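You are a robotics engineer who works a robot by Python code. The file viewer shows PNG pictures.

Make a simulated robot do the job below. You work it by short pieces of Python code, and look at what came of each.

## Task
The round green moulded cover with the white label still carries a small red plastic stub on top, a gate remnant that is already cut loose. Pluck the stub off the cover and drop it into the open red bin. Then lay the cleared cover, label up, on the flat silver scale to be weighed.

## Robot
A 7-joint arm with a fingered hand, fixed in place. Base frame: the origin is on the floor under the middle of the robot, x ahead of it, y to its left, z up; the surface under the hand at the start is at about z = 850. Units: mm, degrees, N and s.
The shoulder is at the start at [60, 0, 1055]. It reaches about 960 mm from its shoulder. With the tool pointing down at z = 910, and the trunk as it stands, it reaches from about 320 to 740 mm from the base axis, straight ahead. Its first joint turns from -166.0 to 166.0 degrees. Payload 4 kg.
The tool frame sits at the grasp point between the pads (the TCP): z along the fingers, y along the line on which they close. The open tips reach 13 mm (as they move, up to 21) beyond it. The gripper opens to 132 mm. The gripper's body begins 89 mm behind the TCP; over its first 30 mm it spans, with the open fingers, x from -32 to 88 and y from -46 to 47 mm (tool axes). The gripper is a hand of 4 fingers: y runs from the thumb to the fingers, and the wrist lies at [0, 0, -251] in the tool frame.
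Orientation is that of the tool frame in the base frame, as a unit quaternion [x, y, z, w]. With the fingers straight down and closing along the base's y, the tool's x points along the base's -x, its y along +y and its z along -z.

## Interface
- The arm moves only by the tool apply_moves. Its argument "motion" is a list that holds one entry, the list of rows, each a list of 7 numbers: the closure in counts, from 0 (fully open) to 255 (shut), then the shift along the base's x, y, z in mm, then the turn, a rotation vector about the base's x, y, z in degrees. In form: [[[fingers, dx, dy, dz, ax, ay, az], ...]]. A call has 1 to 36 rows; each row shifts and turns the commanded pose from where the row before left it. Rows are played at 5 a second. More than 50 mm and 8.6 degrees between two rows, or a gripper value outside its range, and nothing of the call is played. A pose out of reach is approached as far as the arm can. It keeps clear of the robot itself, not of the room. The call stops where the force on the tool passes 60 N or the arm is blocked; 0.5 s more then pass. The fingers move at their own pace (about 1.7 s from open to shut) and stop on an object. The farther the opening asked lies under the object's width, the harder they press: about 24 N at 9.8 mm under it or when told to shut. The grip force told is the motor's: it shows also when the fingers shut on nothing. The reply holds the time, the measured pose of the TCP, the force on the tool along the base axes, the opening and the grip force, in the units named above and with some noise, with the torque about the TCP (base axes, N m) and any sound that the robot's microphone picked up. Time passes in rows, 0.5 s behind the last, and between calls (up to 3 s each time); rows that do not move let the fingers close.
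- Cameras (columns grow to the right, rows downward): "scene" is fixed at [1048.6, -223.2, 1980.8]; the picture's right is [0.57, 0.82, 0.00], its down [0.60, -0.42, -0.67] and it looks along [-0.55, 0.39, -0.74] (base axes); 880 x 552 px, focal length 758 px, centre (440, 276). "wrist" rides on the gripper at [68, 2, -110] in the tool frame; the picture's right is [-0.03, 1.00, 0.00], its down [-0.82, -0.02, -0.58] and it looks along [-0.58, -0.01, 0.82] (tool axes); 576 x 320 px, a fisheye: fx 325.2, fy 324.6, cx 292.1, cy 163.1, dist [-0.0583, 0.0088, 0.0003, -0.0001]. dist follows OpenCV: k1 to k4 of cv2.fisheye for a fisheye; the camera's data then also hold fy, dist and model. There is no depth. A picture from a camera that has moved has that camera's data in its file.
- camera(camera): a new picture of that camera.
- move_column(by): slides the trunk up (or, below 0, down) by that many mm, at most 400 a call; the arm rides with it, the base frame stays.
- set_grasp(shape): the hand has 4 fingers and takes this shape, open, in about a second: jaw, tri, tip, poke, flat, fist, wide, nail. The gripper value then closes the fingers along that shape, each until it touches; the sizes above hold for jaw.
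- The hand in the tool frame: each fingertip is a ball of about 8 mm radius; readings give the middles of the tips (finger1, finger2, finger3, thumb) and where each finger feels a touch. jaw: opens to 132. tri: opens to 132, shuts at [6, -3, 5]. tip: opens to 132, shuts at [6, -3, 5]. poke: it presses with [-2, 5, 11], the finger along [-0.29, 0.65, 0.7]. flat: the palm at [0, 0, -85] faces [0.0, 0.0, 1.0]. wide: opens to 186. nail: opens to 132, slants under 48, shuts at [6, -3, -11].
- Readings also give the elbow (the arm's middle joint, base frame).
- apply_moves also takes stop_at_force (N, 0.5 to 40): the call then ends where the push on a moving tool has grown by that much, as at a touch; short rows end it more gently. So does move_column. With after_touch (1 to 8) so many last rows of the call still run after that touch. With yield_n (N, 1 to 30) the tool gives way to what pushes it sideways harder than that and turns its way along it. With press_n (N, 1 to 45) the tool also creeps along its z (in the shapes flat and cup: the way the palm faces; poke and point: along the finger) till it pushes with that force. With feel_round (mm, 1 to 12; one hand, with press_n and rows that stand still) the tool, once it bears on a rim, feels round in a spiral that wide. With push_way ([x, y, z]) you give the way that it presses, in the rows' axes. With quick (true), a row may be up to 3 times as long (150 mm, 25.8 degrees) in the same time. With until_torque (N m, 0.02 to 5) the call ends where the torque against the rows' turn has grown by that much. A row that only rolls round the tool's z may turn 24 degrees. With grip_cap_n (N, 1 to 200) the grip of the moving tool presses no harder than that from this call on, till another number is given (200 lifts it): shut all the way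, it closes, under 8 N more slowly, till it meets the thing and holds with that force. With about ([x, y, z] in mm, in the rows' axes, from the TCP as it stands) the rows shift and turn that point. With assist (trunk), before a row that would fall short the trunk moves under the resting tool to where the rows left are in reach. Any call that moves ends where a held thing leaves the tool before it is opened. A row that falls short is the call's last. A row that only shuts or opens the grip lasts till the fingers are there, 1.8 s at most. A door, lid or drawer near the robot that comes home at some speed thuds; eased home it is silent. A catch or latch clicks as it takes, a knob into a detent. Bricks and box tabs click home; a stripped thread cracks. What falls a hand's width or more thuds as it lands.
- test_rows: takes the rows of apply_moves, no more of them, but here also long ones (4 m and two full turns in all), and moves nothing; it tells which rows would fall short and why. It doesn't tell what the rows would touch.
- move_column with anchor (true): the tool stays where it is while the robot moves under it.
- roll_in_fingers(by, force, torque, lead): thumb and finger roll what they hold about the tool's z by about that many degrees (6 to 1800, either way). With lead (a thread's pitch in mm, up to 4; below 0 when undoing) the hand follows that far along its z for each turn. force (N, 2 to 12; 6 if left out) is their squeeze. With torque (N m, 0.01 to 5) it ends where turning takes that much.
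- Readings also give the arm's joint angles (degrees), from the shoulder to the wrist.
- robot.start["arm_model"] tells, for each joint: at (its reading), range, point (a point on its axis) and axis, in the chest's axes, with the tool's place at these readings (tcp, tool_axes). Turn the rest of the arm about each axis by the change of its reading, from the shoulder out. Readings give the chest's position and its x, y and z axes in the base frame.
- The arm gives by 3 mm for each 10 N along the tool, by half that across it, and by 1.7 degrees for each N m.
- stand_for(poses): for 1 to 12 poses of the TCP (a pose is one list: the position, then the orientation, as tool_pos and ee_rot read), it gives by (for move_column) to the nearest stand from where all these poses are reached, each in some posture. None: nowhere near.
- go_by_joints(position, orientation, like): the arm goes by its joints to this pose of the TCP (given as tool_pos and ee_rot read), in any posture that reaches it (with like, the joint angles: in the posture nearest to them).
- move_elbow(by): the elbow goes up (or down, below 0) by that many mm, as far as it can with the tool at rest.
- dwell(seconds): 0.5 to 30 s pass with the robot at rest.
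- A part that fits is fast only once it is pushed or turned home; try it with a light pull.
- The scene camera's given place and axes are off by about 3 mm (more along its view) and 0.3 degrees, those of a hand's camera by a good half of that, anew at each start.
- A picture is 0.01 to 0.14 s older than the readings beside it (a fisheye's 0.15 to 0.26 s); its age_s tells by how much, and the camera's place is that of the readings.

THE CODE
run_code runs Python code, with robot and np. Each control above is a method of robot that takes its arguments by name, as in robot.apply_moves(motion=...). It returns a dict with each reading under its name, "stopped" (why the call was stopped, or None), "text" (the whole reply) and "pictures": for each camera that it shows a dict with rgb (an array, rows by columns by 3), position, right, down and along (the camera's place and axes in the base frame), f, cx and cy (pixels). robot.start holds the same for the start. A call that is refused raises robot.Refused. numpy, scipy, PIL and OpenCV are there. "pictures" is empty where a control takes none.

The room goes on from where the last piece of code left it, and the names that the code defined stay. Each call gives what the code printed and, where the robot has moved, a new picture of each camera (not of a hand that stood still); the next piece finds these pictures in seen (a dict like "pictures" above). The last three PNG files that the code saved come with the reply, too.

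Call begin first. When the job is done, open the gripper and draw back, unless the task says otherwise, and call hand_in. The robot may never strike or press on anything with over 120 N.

Request:
begin()

```text
The code runs in /workdir/runs/start0.
t: 0.0
tool_pos: [216.7, 430.4, 1244.4]
ee_rot: [0.0, 1.0, 0.0, 0.0]
contact_force: [0.3, 0.5, -0.1]
wrist_torque: [0.03, -0.05, 0.01]
opening: 131.9
gripper_force: 0.1
shape: jaw
fingertips: [[18.2, 74.1, 5.2], [-18.4, 74.0, 4.1], [-18.6, -73.7, 4.5], [17.4, -73.7, 6.0]]
joint angles: [-63.5, 16.2, 9.3, 63.6, -2.6, 100.4, -18.0]
elbow: [117.6, 125.1, 1397.4]
trunk travel left (down, up): [-500.0, 90.0]
chest position: [-0.3, 0.9, 1054.6]
chest axes: [[1.0, 0.0002, -0.0001], [-0.0002, 1.0, -0.0001], [0.0001, 0.0001, 1.0]]
at 0 s; pictures: scene, wrist
```

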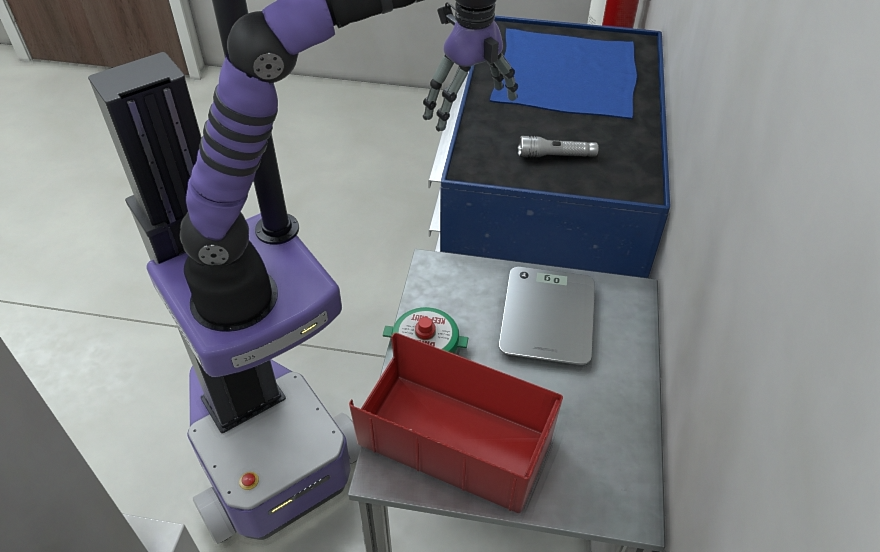

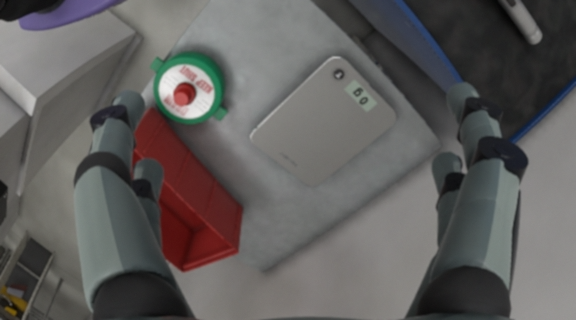

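```python
import numpy as np, cv2
from PIL import Image
from scipy.spatial.transform import Rotation as R
print(robot.start.keys())
for k,v in robot.start['pictures'].items():
    print(k,{a:(b if a!='rgb' else b.shape) for a,b in v.items()})
print(robot.start['arm_model'])
def zoom(p,box,s,name):
    im=Image.fromarray(p['rgb']).crop(box); im=im.resize((im.width*s,im.height*s),Image.BICUBIC); im.save(name)
P0=robot.start['pictures']
zoom(P0['scene'],(340,240,680,552),3,'a.png')
zoom(P0['scene'],(370,290,490,380),8,'b.png')
zoom(P0['wrist'],(120,20,280,160),6,'c.png')
```

```text
dict_keys(['stopped', 'text', 't', 'tool_pos', 'ee_rot', 'contact_force', 'wrist_torque', 'opening', 'gripper_force', 'shape', 'fingertips', 'joint angles', 'elbow', 'trunk travel left (down, up)', 'chest position', 'chest axes', 'pictures', 'arm_model'])
scene {'position': array([1048.6, -223.2, 1980.8]), 'right': array([0.574 , 0.8189, 0.    ]), 'down': array([ 0.6045, -0.4237, -0.6746]), 'along': array([-0.5524,  0.3872, -0.7382]), 'f': 758.3, 'cx': 440.0, 'cy': 276.0, 'age_s': 0.078, 'rgb': (552, 880, 3)}
wrist {'position': array([ 147.5,  432.2, 1353.7]), 'right': array([2.500e-02, 9.997e-01, 9.000e-04]), 'down': array([ 0.8158, -0.0209,  0.5779]), 'along': array([ 0.5778, -0.0136, -0.816 ]), 'f': 325.2, 'cx': 292.1, 'cy': 163.1, 'fy': 324.6, 'dist': array([-0.0583,  0.0088,  0.0003, -0.0001]), 'model': 'fisheye', 'age_s': 0.184, 'rgb': (320, 576, 3)}
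{'at': [-63.51, 16.25, 9.3, 63.57, -2.63, 100.37, -18.04], 'range': [[-164.0, 164.0], [-84.0, 118.0], [-147.0, 147.0], [2.0, 147.0], [-164.0, 164.0], [-115.0, 115.0], [-172.0, 172.0]], 'point': [[59.9, -0.1, -165.4], [59.9, -0.1, 0.2], [73.7, 27.6, 106.7], [116.4, 126.9, 344.7], [148.2, 218.9, 400.6], [216.6, 429.0, 441.1], [216.6, 429.0, 371.1]], 'axis': [[0.0001, 0.0001, -1.0], [-0.895, 0.4461, 0.0], [0.1247, 0.2503, 0.9601], [-0.9524, 0.3014, 0.0451], [0.3045, 0.9353, 0.1802], [-0.9509, 0.3096, 0.0], [0.0, 0.0002, -1.0]], 'slides': [False, False, False, False, False, False, False], 'tcp': [216.6, 429.0, 189.8], 'tool_axes': [[-1.0, -0.0001, 0.0], [-0.0001, 1.0, 0.0002], [0.0, 0.0002, -1.0]]}
at 0 s; pictures: a.png, b.png, c.png
```

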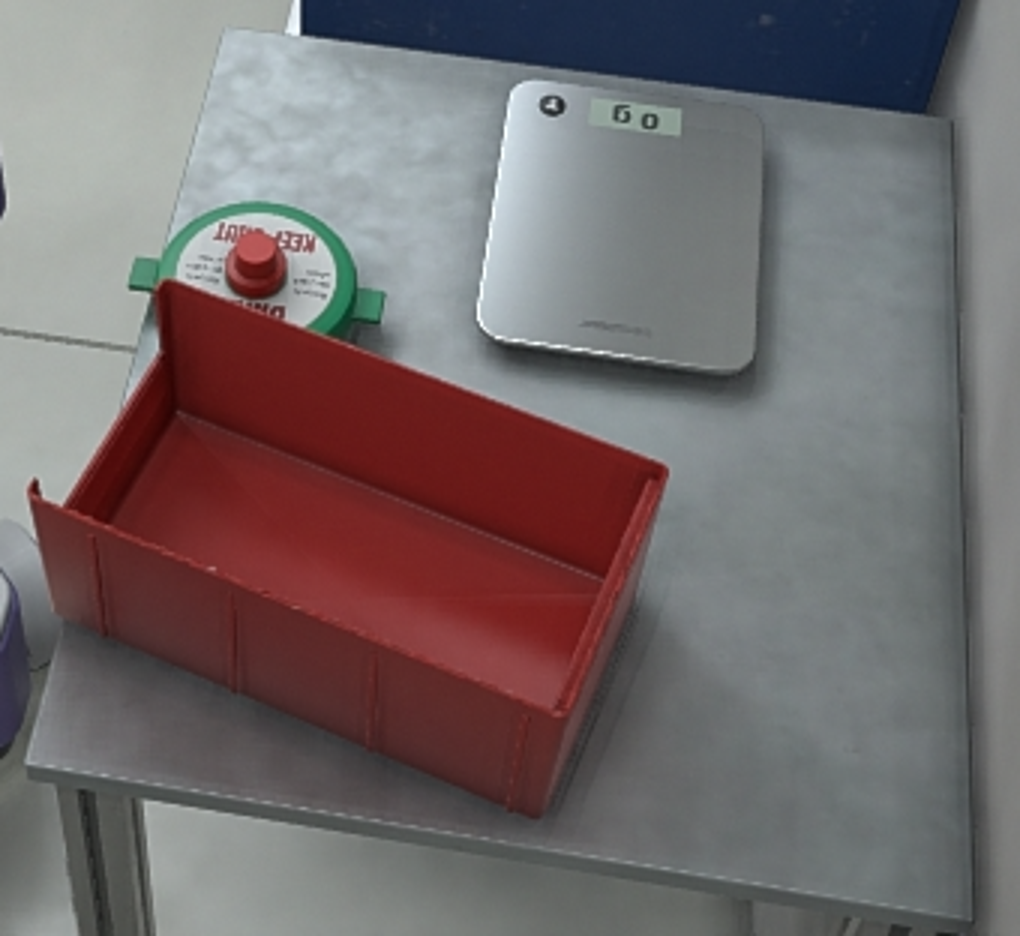

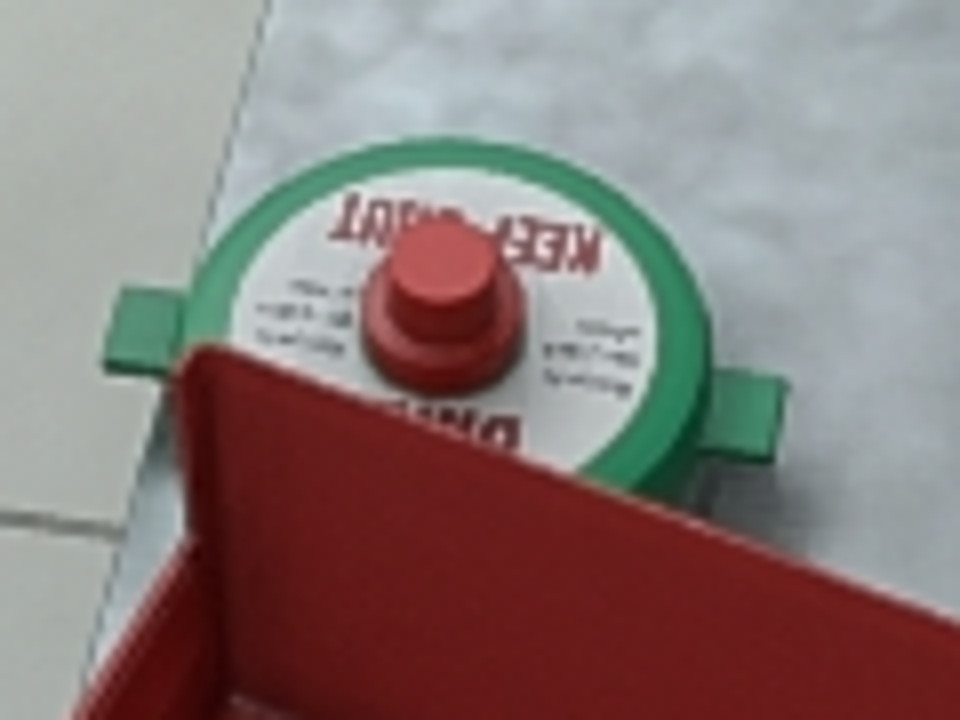

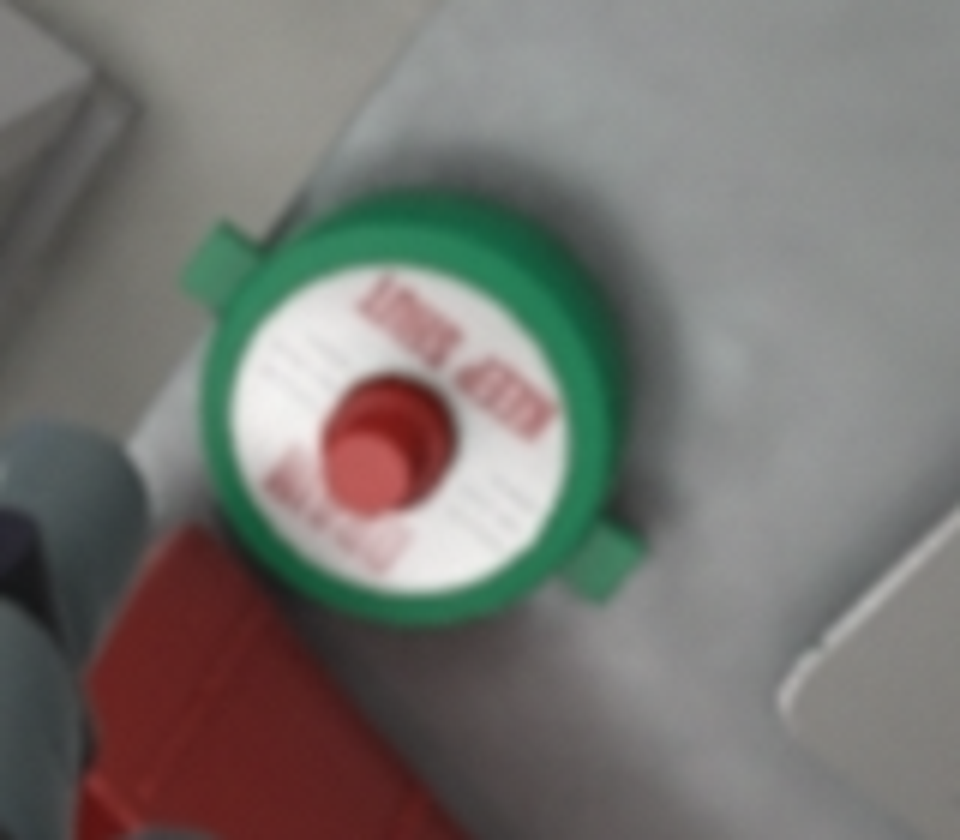

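```python
def ray(p,u,v):
    if p.get('model')=='fisheye':
        K=np.array([[p['f'],0,p['cx']],[0,p['fy'],p['cy']],[0,0,1.]])
        x,y=cv2.fisheye.undistortPoints(np.array([[[u,v]]],float),K,np.array(p['dist'],float))[0,0]
    else:
        x=(u-p['cx'])/p['f']; y=(v-p['cy'])/p['f']
    d=x*np.array(p['right'])+y*np.array(p['down'])+np.array(p['along'])
    return np.array(p['position'],float),d/np.linalg.norm(d)
def onz(p,u,v,z):
    o,d=ray(p,u,v); return o+d*(z-o[2])/d[2]
def tri(*obs):
    A=np.zeros((3,3));b=np.zeros(3);rs=[]
    for p,u,v in obs:
        o,d=ray(p,u,v);M=np.eye(3)-np.outer(d,d);A+=M;b+=M@o;rs.append((o,M))
    X=np.linalg.solve(A,b)
    return X.round(1),[round(float(np.linalg.norm(M@(X-o))),1) for o,M in rs]
def proj(p,X):
    X=np.atleast_2d(X)-np.array(p['position'])
    c=np.stack([X@np.array(p['right']),X@np.array(p['down']),X@np.array(p['along'])],1)
    if p.get('model')=='fisheye':
        r=np.hypot(c[:,0],c[:,1]);th=np.arctan2(r,c[:,2]);k=p['dist']
        td=th*(1+k[0]*th**2+k[1]*th**4+k[2]*th**6+k[3]*th**8)
        return np.stack([p['cx']+p['f']*td*c[:,0]/r,p['cy']+p['fy']*td*c[:,1]/r],1)
    return np.stack([p['cx']+p['f']*c[:,0]/c[:,2],p['cy']+p['f']*c[:,1]/c[:,2]],1)
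S,W=P0['scene'],P0['wrist']
sb=lambda x,y:(S,370+x/8-.5,290+y/8-.5)
sa=lambda x,y:(S,340+x/3-.5,240+y/3-.5)
wc=lambda x,y:(W,120+x/6-.5,20+y/6-.5)
print('stub top',tri(sb(443,262),wc(368,473)))
print('tabL',tri(sb(122,288),wc(225,220)),tri(sb(102,362),wc(180,275)))
print('tabR',tri(sb(787,378),wc(648,548)),tri(sb(775,452),wc(602,603)))
print('label', [onz(*sb(x,y),890).round() for x,y in [(230,330),(658,335),(445,167)]])
print('bin corner',tri(sa(665,467),(W,242,208)), tri(sa(565,713),(W,183,270)))
print('table corner',tri(sa(952,120),(W,441,149)),tri(sa(972,920),(W,263,271)))
print('scale btn',tri(sa(552,105),(W,338.5,73.5)))
for n,(x,y) in dict(t1=(225,30),t2=(952,120),t3=(972,920),t4=(28,765)).items(): print(n,onz(*sa(x,y),850).round())
for n,(x,y) in dict(s1=(513,78),s2=(767,103),s3=(755,375),s4=(473,335)).items(): print(n,onz(*sa(x,y),870).round())
for n,(x,y) in dict(b1=(163,280),b2=(665,467),b3=(565,713),b4=(33,483)).items(): print(n,onz(*sa(x,y),970).round())
```

```text
stub top (array([329.9, 253. , 913.4]), [4.8, 4.8])
tabL (array([266.8, 205.8, 872. ]), [5.9, 5.9]) (array([281.7, 189.7, 871.8]), [4.8, 4.8])
tabR (array([375.8, 316.2, 873.5]), [4.1, 4.1]) (array([391.9, 300.9, 874.3]), [4.1, 4.1])
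label [array([300., 209., 890.]), array([357., 288., 890.]), array([288., 276., 890.])]
bin corner (array([577.6, 337.8, 905.6]), [14.3, 14.3]) (array([690.8, 185.5, 970.5]), [1.7, 1.7])
table corner (array([467.2, 713.3, 863.3]), [2.2, 2.2]) (array([855. , 334.5, 845.9]), [3.6, 3.6])
scale btn (array([314.5, 497.3, 876.4]), [3.6, 3.6])
t1 [111. 369. 850.]
t2 [461. 722. 850.]
t3 [855. 329. 850.]
t4 [506. -21. 850.]
s1 [275. 492. 870.]
s2 [390. 616. 870.]
s3 [549. 458. 870.]
s4 [429. 338. 870.]
b1 [354. 168. 970.]
b2 [611. 317. 970.]
b3 [690. 184. 970.]
b4 [428.  40. 970.]
at 0 s; pictures: none, as the robot has not moved
```

```python
state=dict(pos=np.array(robot.start['tool_pos'],float),rot=R.from_quat(robot.start['ee_rot']),g=0)
DOWN=R.from_quat([0,1,0,0])
def yaw(a): return R.from_euler('z',a,degrees=True)*DOWN
last=robot.start
def show(r):
    print({k:r[k] for k in ['stopped','t','tool_pos','ee_rot','contact_force','wrist_torque','opening','gripper_force','joint angles'] if k in r})
def rows_to(pos,rot=None,g=None,step=30,astep=6,hold=0,cur=None):
    cur=cur or last
    p0=np.array(cur['tool_pos'],float); r0=R.from_quat(cur['ee_rot'])
    d=np.array(pos,float)-p0
    rv=np.zeros(3) if rot is None else (rot*r0.inv()).as_rotvec(degrees=True)
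    n=int(max(1,np.ceil(np.linalg.norm(d)/step),np.ceil(np.linalg.norm(rv)/astep)))
    g=state['g'] if g is None else g
    return [[g,*(d/n),*(rv/n)]]*n+[[g,0,0,0,0,0,0]]*hold
def go(pos,rot=None,g=None,step=30,astep=6,hold=0,quiet=False,**kw):
    global last
    rows=rows_to(pos,rot,g,step,astep,hold)
    rows=[[float(x) for x in r] for r in rows]
    if g is not None: state['g']=g
    last=robot.apply_moves(motion=[rows],**kw)
    if not quiet: show(last)
    return last
def cam(c):
    r=robot.camera(camera=c); return r['pictures'][c]
def save(p,name,s=2,box=None):
    zoom(p,box or (0,0,p['rgb'].shape[1],p['rgb'].shape[0]),s,name)
print(robot.test_rows(motion=[[[float(x) for x in r] for r in rows_to([290,320,1100],yaw(-60))]])['text'])
go([290,320,1100],yaw(-60),hold=2,stop_at_force=None) if False else go([290,320,1100],yaw(-60),hold=2)
print(last['text'])
W1=cam('wrist'); save(W1,'a.png')
```

```text
every row is in reach
fingertips at the last pose, as now bent (base frame): [[345.0, 372.0, 1096.0], [363.0, 341.0, 1096.0], [235.0, 267.0, 1095.0], [217.0, 298.0, 1095.0]]
{'stopped': None, 't': 2.7, 'tool_pos': [290.7, 318.5, 1099.4], 'ee_rot': [0.498, 0.867, -0.001, -0.001], 'contact_force': [-0.2, 0.2, -0.3], 'wrist_torque': [0.01, -0.04, 0.01], 'opening': 131.9, 'gripper_force': 0.1, 'joint angles': [-54.9, 4.8, -1.0, 103.6, 0.1, 71.7, 23.8]}
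t: 2.7
tool_pos: [290.7, 318.5, 1099.4]
ee_rot: [0.498, 0.867, -0.001, -0.001]
contact_force: [-0.2, 0.2, -0.3]
mean force: [0.05, 0.03, -0.48]
wrist_torque: [0.01, -0.04, 0.01]
opening: 131.9
gripper_force: 0.1
shape: jaw
fingertips: [[18.2, 74.1, 5.2], [-18.4, 74.0, 4.1], [-18.6, -73.7, 4.5], [17.4, -73.7, 6.0]]
joint angles: [-54.9, 4.8, -1.0, 103.6, 0.1, 71.7, 23.8]
elbow: [100.3, 57.7, 1423.3]
joints allow a turn about the tool's z of: [150.0, -190.0]
trunk travel left (down, up): [-500.0, 90.0]
chest position: [-0.3, 0.9, 1054.6]
chest axes: [[1.0, 0.0002, -0.0001], [-0.0002, 1.0, -0.0001], [0.0001, 0.0001, 1.0]]
at 3 s; pictures: scene, wrist, a.png
```

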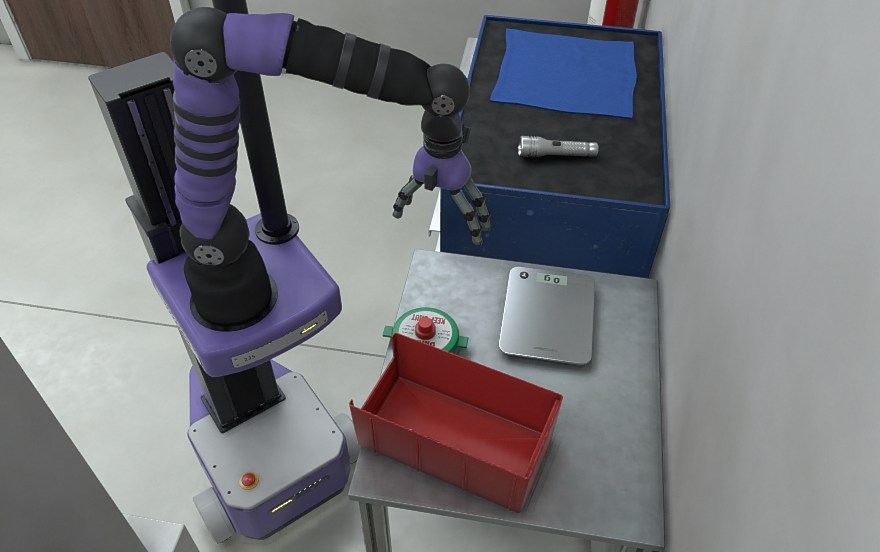

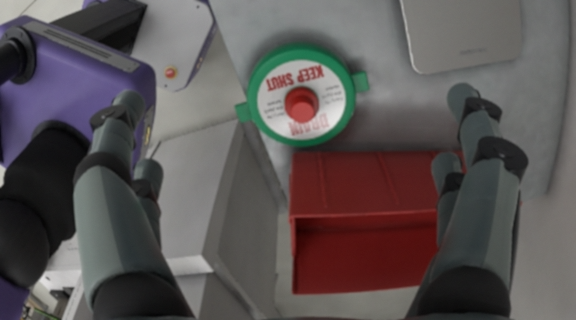

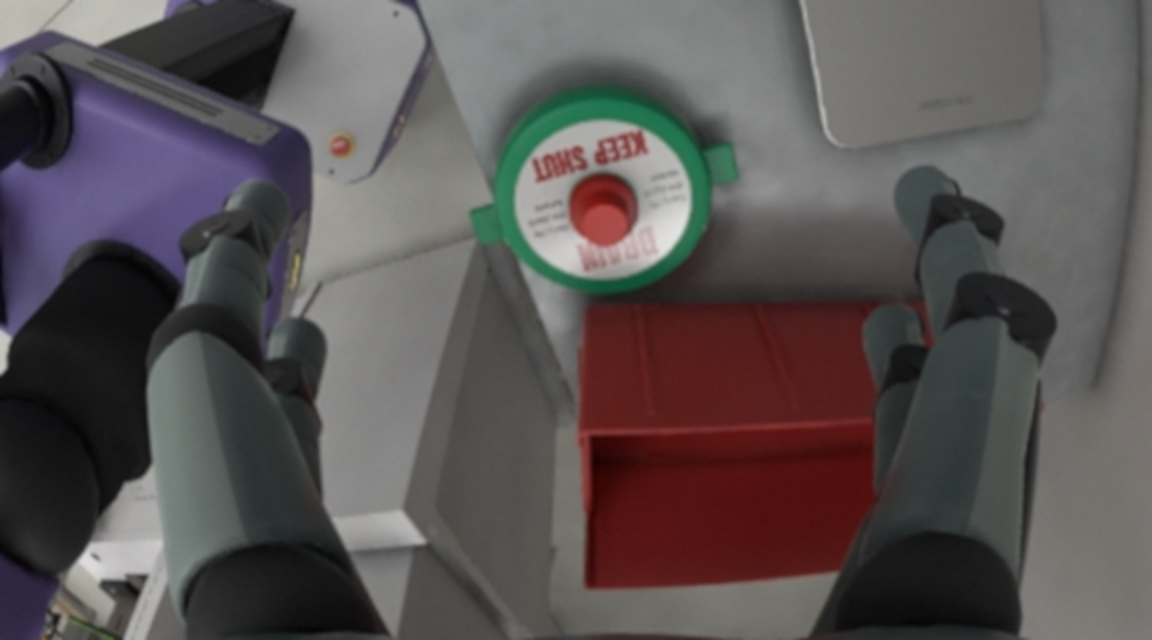

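```python
go([265,365,960],yaw(-60),hold=3)
W2=cam('wrist'); save(W2,'a.png')
go([305,296,1000],yaw(-60),hold=3)
W3=cam('wrist'); save(W3,'b.png')
go([330,253,1030],yaw(-60),hold=3)
W4=cam('wrist'); save(W4,'c.png')
```

```text
{'stopped': None, 't': 4.4, 'tool_pos': [264.3, 366.9, 960.0], 'ee_rot': [0.502, 0.865, 0.002, 0.001], 'contact_force': [-0.2, -0.3, 0.2], 'wrist_torque': [-0.02, 0.01, 0.04], 'opening': 131.9, 'gripper_force': 0.0, 'joint angles': [-58.9, 17.0, 2.4, 113.4, -1.0, 49.5, 32.2]}
{'stopped': None, 't': 5.9, 'tool_pos': [304.3, 293.2, 999.3], 'ee_rot': [0.498, 0.867, -0.002, 0.0], 'contact_force': [0.9, -0.5, -0.6], 'wrist_torque': [0.0, 0.0, -0.03], 'opening': 131.9, 'gripper_force': 0.0, 'joint angles': [-50.5, 8.8, -0.3, 117.1, 0.1, 54.4, 19.9]}
{'stopped': None, 't': 7.0, 'tool_pos': [331.6, 256.0, 1032.2], 'ee_rot': [0.503, 0.864, 0.002, 0.0], 'contact_force': [-0.1, 0.5, -0.5], 'wrist_torque': [0.03, 0.03, 0.04], 'opening': 131.9, 'gripper_force': 0.1, 'joint angles': [-45.9, 4.9, -3.0, 115.8, 0.4, 59.0, 13.0]}
at 7 s; pictures: scene, wrist, a.png, b.png, c.png
```

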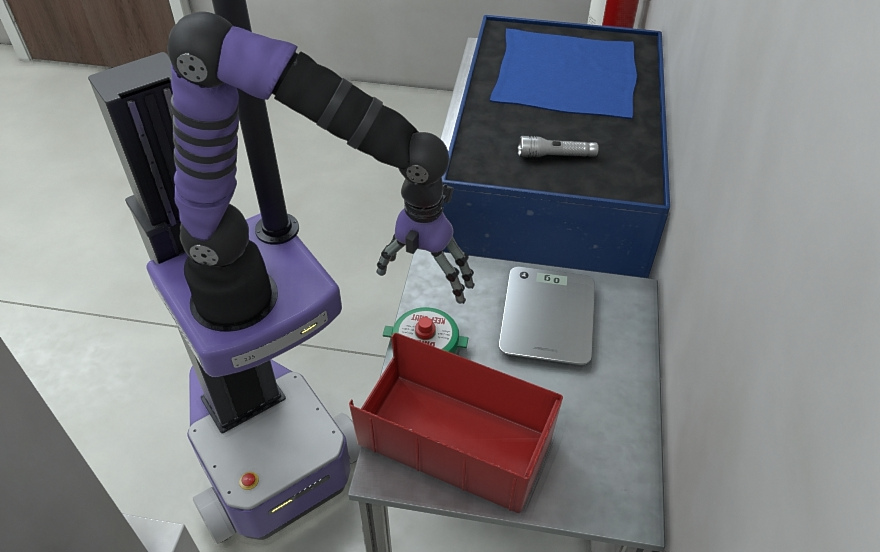

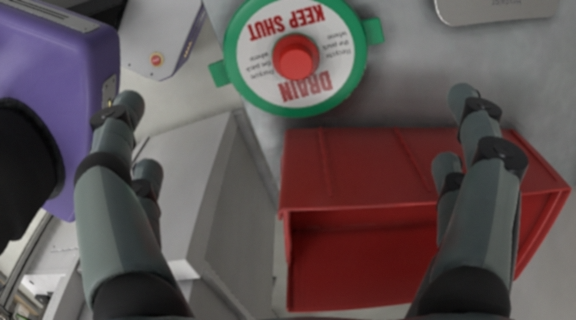

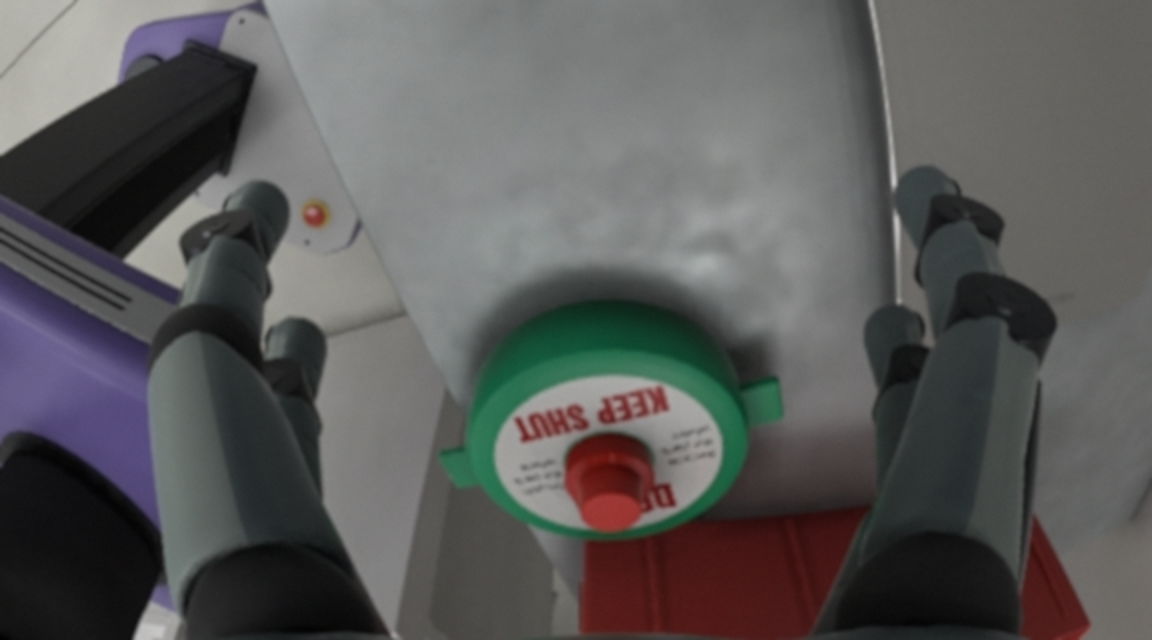

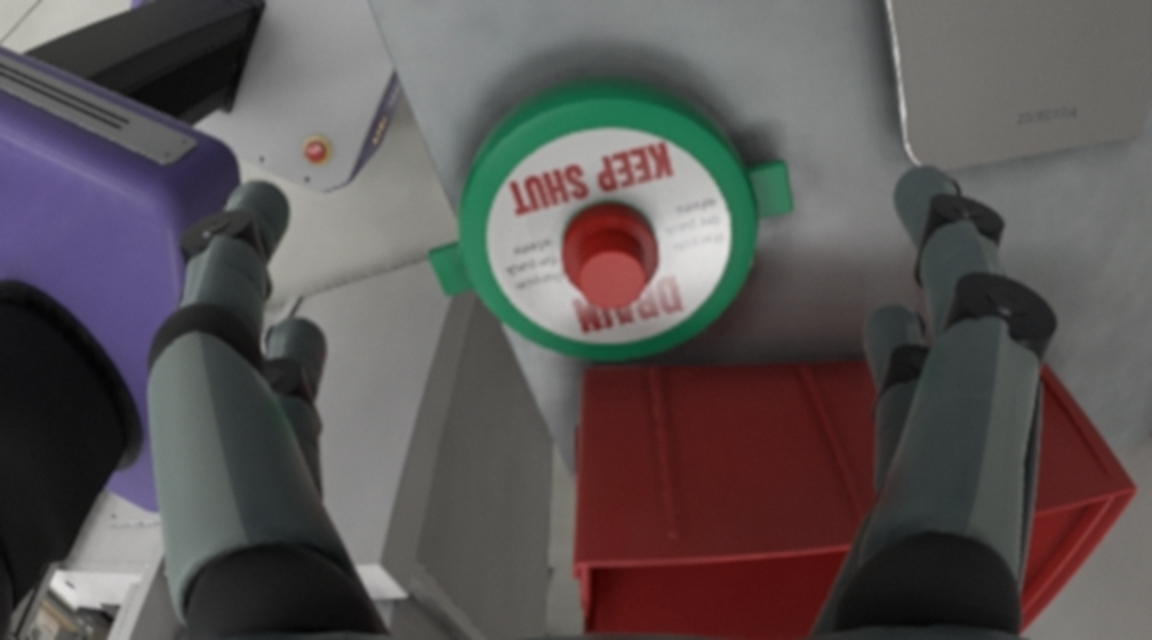

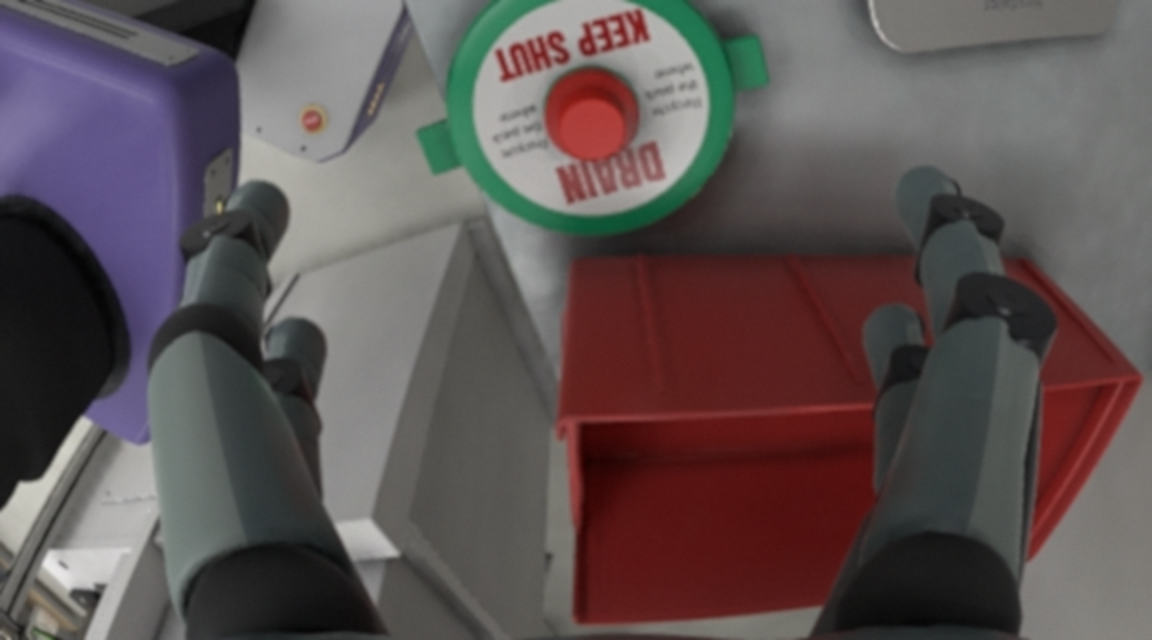

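```python
h=lambda P,x,y:(P,x/2-.25,y/2-.25)
print('stub top',tri(h(W1,604,224),h(W2,610,512),h(W3,612,280),h(W4,593,128)))
print('  w/ scene',tri(h(W1,604,224),h(W2,610,512),h(W3,612,280),h(W4,593,128),sb(443,262),wc(368,473)))
print('tabR a',tri(h(W1,732,142),h(W2,778,378),h(W3,786,161),h(W4,760,36)))
print('tabR b',tri(h(W1,738,179),h(W2,782,417),h(W3,793,211),h(W4,769,85)))
print('tabL a',tri(h(W1,470,211),h(W2,440,455),h(W3,428,252),h(W4,416,130)))
print('tabL b',tri(h(W1,481,246),h(W2,455,488),h(W3,446,296),h(W4,434,175)))
print('bin top L',tri(h(W1,581,434),h(W3,576,566),h(W4,560,421)))
print('bin bot L',tri(h(W1,586,306),h(W3,584,368),h(W4,573,259)))
print('bin top R',tri(h(W3,1134,490),h(W4,1141,378)), tri(h(W3,1134,490),h(W4,1141,378),sa(665,467)))
print('bin far top L',tri(h(W1,586,586),h(W4,576,621)))
for P in (W1,W2,W3,W4): print(P['position'],P['along'])
save(W2,'a.png',6,(210,140,400,280)); save(W3,'b.png',6,(205,30,405,190)); save(W4,'c.png',6,(200,0,400,130))
```

```text
stub top (array([337.1, 253.8, 910.2]), [0.7, 0.1, 0.5, 0.4])
  w/ scene (array([334.3, 254.4, 913.4]), [2.1, 2.5, 2.3, 2.1, 8.7, 2.5])
tabR a (array([385.2, 316.7, 866.9]), [0.8, 0.3, 0.2, 0.7])
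tabR b (array([400.9, 300. , 867.9]), [0.8, 0.3, 0.5, 0.8])
tabL a (array([274.6, 207.3, 869.2]), [0.6, 0.8, 0.2, 1.1])
tabL b (array([289.9, 190. , 869.8]), [0.2, 0.6, 0.4, 0.0])
bin top L (array([367. , 173.8, 975. ]), [0.8, 0.1, 0.8])
bin bot L (array([371.8, 170.4, 849.7]), [0.5, 0.4, 0.2])
bin top R (array([622. , 316.5, 971.1]), [0.2, 0.2]) (array([613.1, 316.3, 974.8]), [1.3, 0.7, 1.4])
bin far top L (array([435.7,  54.9, 981.1]), [0.4, 0.4])
[ 258.5  379.1 1208.6] [ 0.2749 -0.5081 -0.8162]
[ 231.5  428.2 1070.7] [ 0.2761 -0.5076 -0.8161]
[ 271.6  355.1 1110.2] [ 0.2748 -0.5077 -0.8165]
[ 298.8  315.6 1141.4] [ 0.2762 -0.5047 -0.8179]
at 7 s; pictures: a.png, b.png, c.png
```

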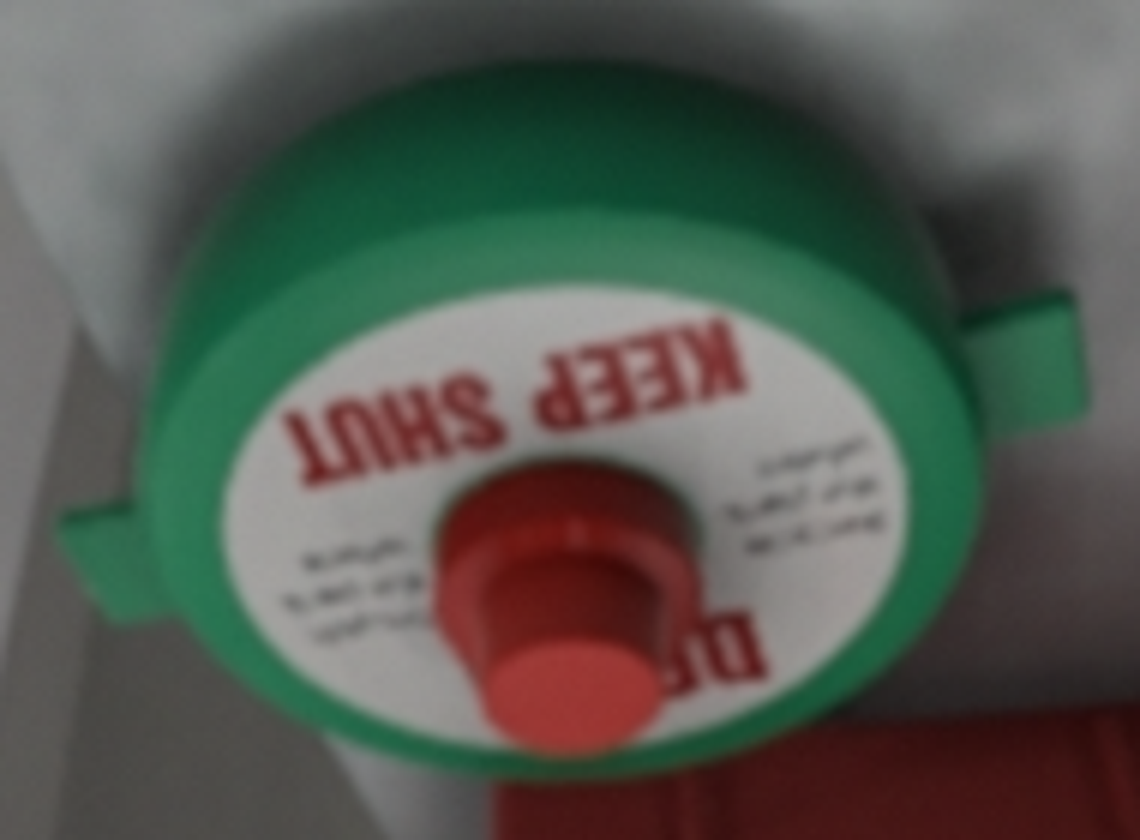

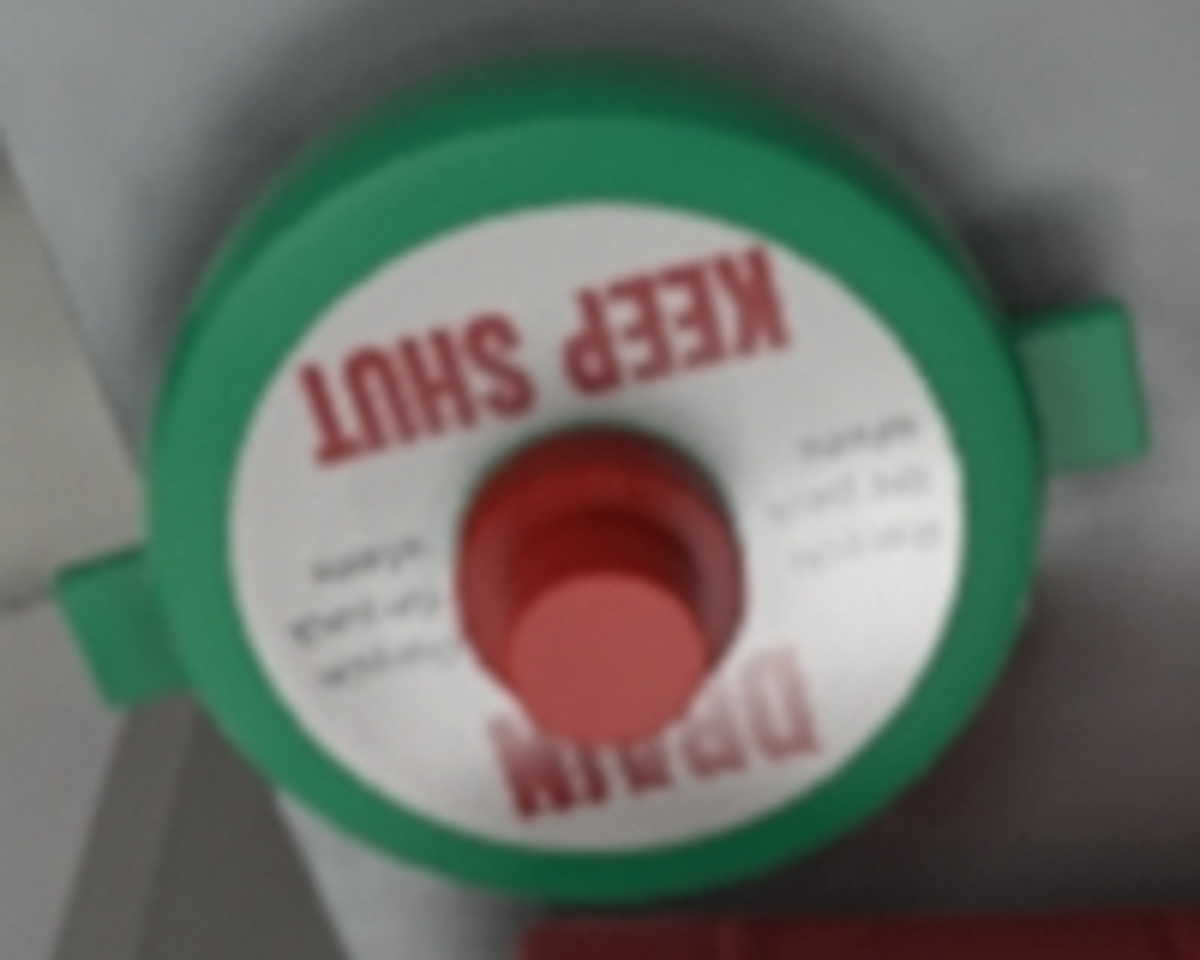

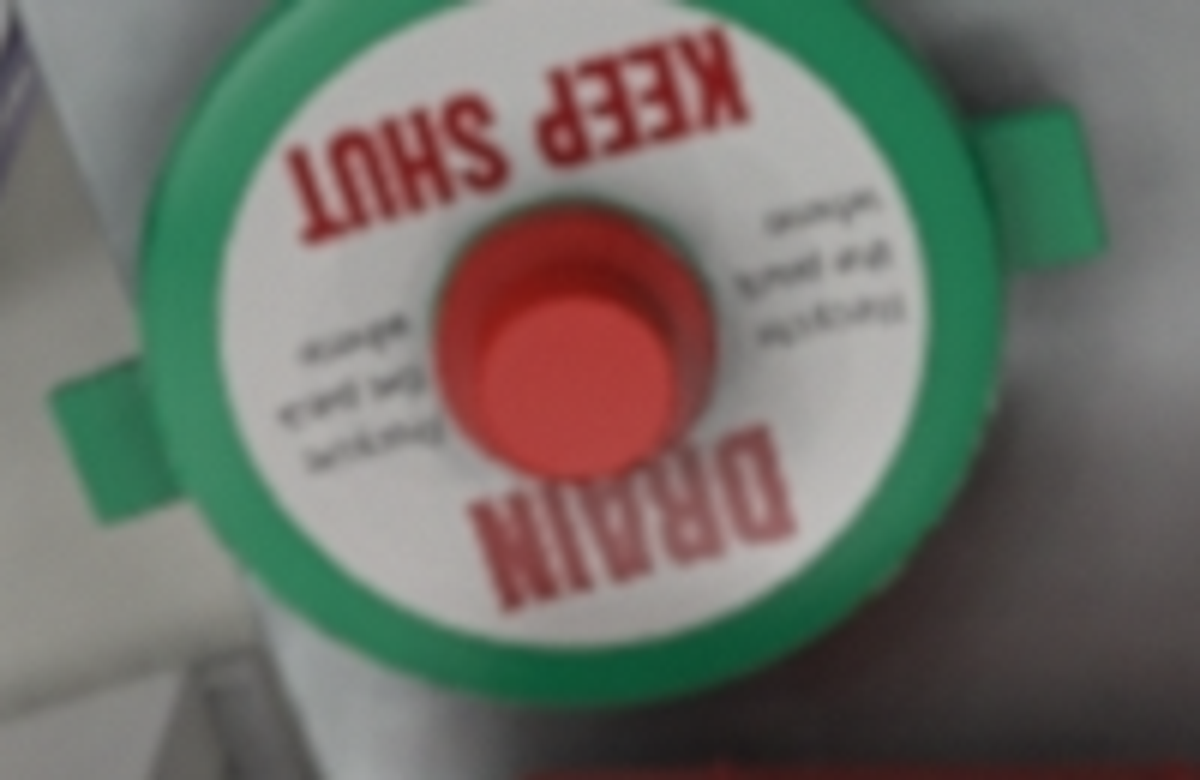

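```python
from scipy.optimize import least_squares
z2=lambda x,y:(W2,210+x/6-.5,140+y/6-.5)
z3=lambda x,y:(W3,205+x/6-.5,30+y/6-.5)
z4=lambda x,y:(W4,200+x/6-.5,0+y/6-.5)
def fitc(obs,x0,fixz=None,fixc=None):
    def f(x):
        z=fixz if fixz is not None else x[2]
        c=fixc if fixc is not None else x[:2]
        return [np.linalg.norm(onz(*o,z)[:2]-c)-x[3] for o in obs]
    s=least_squares(f,x0); return s.x.round(1),np.round(s.fun,1)
print('label',fitc([z2(222,520),z2(570,285),z2(908,490),z2(350,345),z2(800,345),z2(400,722),z3(228,520),z3(600,202),z3(963,500),z3(600,851),z4(218,310),z4(929,300),z4(575,646)],[337,254,885,48]))
print('stubtop',fitc([z2(482,700),z2(664,690),z2(572,640),z2(572,757),z3(510,655),z3(707,655),z3(608,573),z3(608,743),z4(480,385),z4(677,385),z4(578,295),z4(578,482)],[337,254,910,12]))
print('rim top',fitc([z2(570,208),z2(300,290),z2(850,275),z2(570,781),z3(600,115),z3(330,200),z3(600,904),z4(580,709),z4(300,620),z4(860,598)],[337,254,880,58]))
print('bottom',fitc([z2(570,60),z2(300,165),z2(800,115),z3(600,52),z3(380,115)],[337,254,850,58],fixz=850))
print('stub foot',fitc([z2(570,458),z2(455,505),z2(680,505),z3(600,427),z3(480,495),z4(578,203),z4(470,260)],[337,254,885,18],fixc=np.array([337.3,253.7])))
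print('stub shoulder',fitc([z2(570,520),z2(436,590),z2(703,590),z3(456,575),z3(746,575),z4(436,345),z4(718,345)],[337,254,893,18],fixc=np.array([337.3,253.7])))
print('stub neck',fitc([z2(570,552),z2(480,610),z2(660,610),z3(605,508),z4(578,265)],[337,254,893,12],fixc=np.array([337.3,253.7])))
Rt=R.from_quat(last['ee_rot']); 
tips=np.array(last['tool_pos'])+Rt.apply(np.array(last['fingertips']))
print(proj(W4,tips)*2)
im=cv2.resize(W4['rgb'],None,fx=3,fy=3,interpolation=cv2.INTER_CUBIC)
for t,(u,v) in zip(tips,proj(W4,tips)):
    d=np.linalg.norm(t-W4['position'])
    cv2.circle(im,(int(u*3+1),int(v*3+1)),int(3*325*8/d),(255,255,0),1)
Image.fromarray(im[200:650,250:1550]).save('a.png')
```

```text
label (array([337.4, 253.2, 882.3,  48.8]), array([-0.2, -0.1,  0.5, -0.7, -0.3, -0.8,  0.4,  0.3,  0.3,  0.2,  0.8,
       -0.4,  0.1]))
stubtop (array([337.4, 253.3, 910.3,  12.2]), array([-0.4,  0.1,  0.5,  0.7, -0.7,  0. ,  0.1, -0.6,  0.5, -0.7, -0. ,
        0.5]))
rim top (array([337.3, 253. , 880.8,  59.6]), array([ 0.3, -1.4,  0.8, -0.2,  0.4, -0.1,  0.2,  0.3,  0.8, -1.2]))
bottom (array([336.3, 260.1, 850. ,  54.9]), array([ 0.1, -0.5,  0.1, -0.4,  0.7]))
stub foot (array([ 337. , 7118.4,  882.2,   17.8]), array([-0.1, -0. , -0. ,  0.3, -0. , -0.1, -0. ]))
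stub shoulder (array([  337. , -6661. ,   894.6,    18.5]), array([-0.1,  0.1,  0.2,  0.2, -0.2,  0.5, -0.8]))
stub neck (array([ 337. , 1241.8,  894.7,   12.3]), array([ 0. , -0.2,  0.3,  0.3, -0.5]))
[[929.01725378 203.14812288]
 [894.98955809 343.45431988]
 [281.92640274 353.99424585]
 [244.00267856 218.2113121 ]]
at 7 s; pictures: a.png
```

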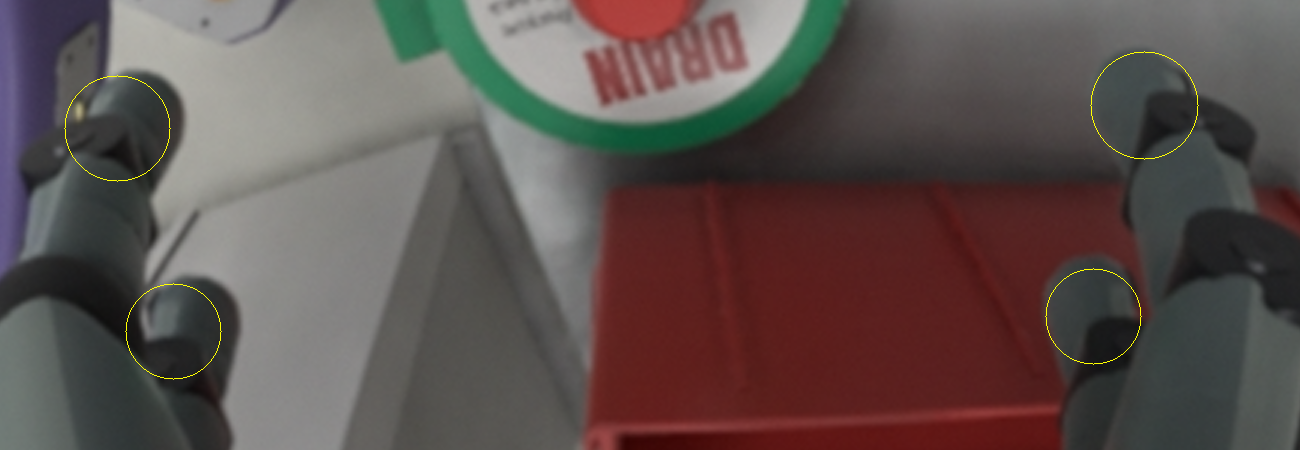

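```python
def grip(g,n=1,**kw):
    global last
    state['g']=g
    last=robot.apply_moves(motion=[[[g,0,0,0,0,0,0]]*n],**kw); return last
for sh in ['tri','tip']:
    last=robot.set_grasp(shape=sh); print(sh,last['opening'],last['fingertips'])
    for g in (120,170,208,240):
        grip(g,2); print(g,last['opening'],last['fingertips'])
        if g==208: save(cam('wrist'),sh+'.png')
    grip(0,2)
print(last['text'])
```

```text
tri 131.9 [[18.2, 74.1, 5.2], [-18.4, 74.0, 4.1], [-18.6, -73.7, 4.5], [17.4, -73.7, 6.0]]
120 70.1 [[17.5, 42.0, 5.2], [-18.0, 42.0, 4.9], [-17.5, -42.2, 4.8], [17.8, -42.6, 5.6]]
170 44.0 [[17.5, 29.1, 5.4], [-17.1, 28.9, 4.8], [-17.7, -28.4, 5.7], [17.9, -30.2, 4.9]]
208 25.1 [[17.9, 20.3, 5.3], [-18.2, 20.5, 5.6], [-18.1, -20.3, 4.8], [17.2, -19.8, 4.7]]
240 7.0 [[18.4, 8.5, 4.4], [-18.0, 10.3, 4.7], [-18.4, -9.4, 5.5], [18.4, -10.9, 5.9]]
tip 130.7 [[17.6, 74.5, 4.0], [-18.4, 73.8, 4.5], [-18.4, -74.1, 5.4], [17.8, -74.4, 5.1]]
120 69.9 [[18.8, 42.7, 5.9], [-17.8, 42.7, 6.2], [-18.2, -42.4, 5.3], [18.1, -43.9, 4.3]]
170 43.4 [[17.7, 30.3, 5.1], [-17.8, 29.1, 5.6], [-18.9, -29.3, 4.8], [17.9, -30.1, 5.2]]
208 22.8 [[17.7, 18.6, 4.6], [-19.2, 19.4, 5.2], [-18.4, -19.4, 5.4], [17.9, -20.2, 5.0]]
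240 8.0 [[18.4, 12.3, 4.9], [-17.9, 12.0, 5.3], [-18.1, -11.9, 5.0], [18.4, -12.5, 4.8]]
t: 25.0
tool_pos: [331.4, 256.2, 1032.1]
ee_rot: [0.502, 0.865, 0.001, 0.0]
contact_force: [0.6, -0.1, -0.1]
mean force: [0.11, 0.1, -0.2]
wrist_torque: [0.0, 0.0, 0.0]
opening: 130.8
gripper_force: 0.1
shape: tip
fingertips: [[17.8, 74.2, 5.8], [-18.1, 73.8, 4.4], [-17.5, -74.4, 4.6], [18.1, -73.8, 4.7]]
joint angles: [-45.9, 4.9, -2.9, 115.8, 0.3, 59.0, 13.1]
elbow: [105.3, 48.9, 1418.2]
joints allow a turn about the tool's z of: [160.0, -180.0]
trunk travel left (down, up): [-500.0, 90.0]
chest position: [-0.3, 0.9, 1054.6]
chest axes: [[1.0, 0.0002, -0.0001], [-0.0002, 1.0, -0.0001], [0.0001, 0.0001, 1.0]]
at 25 s; pictures: scene, wrist, tri.png, tip.png
```

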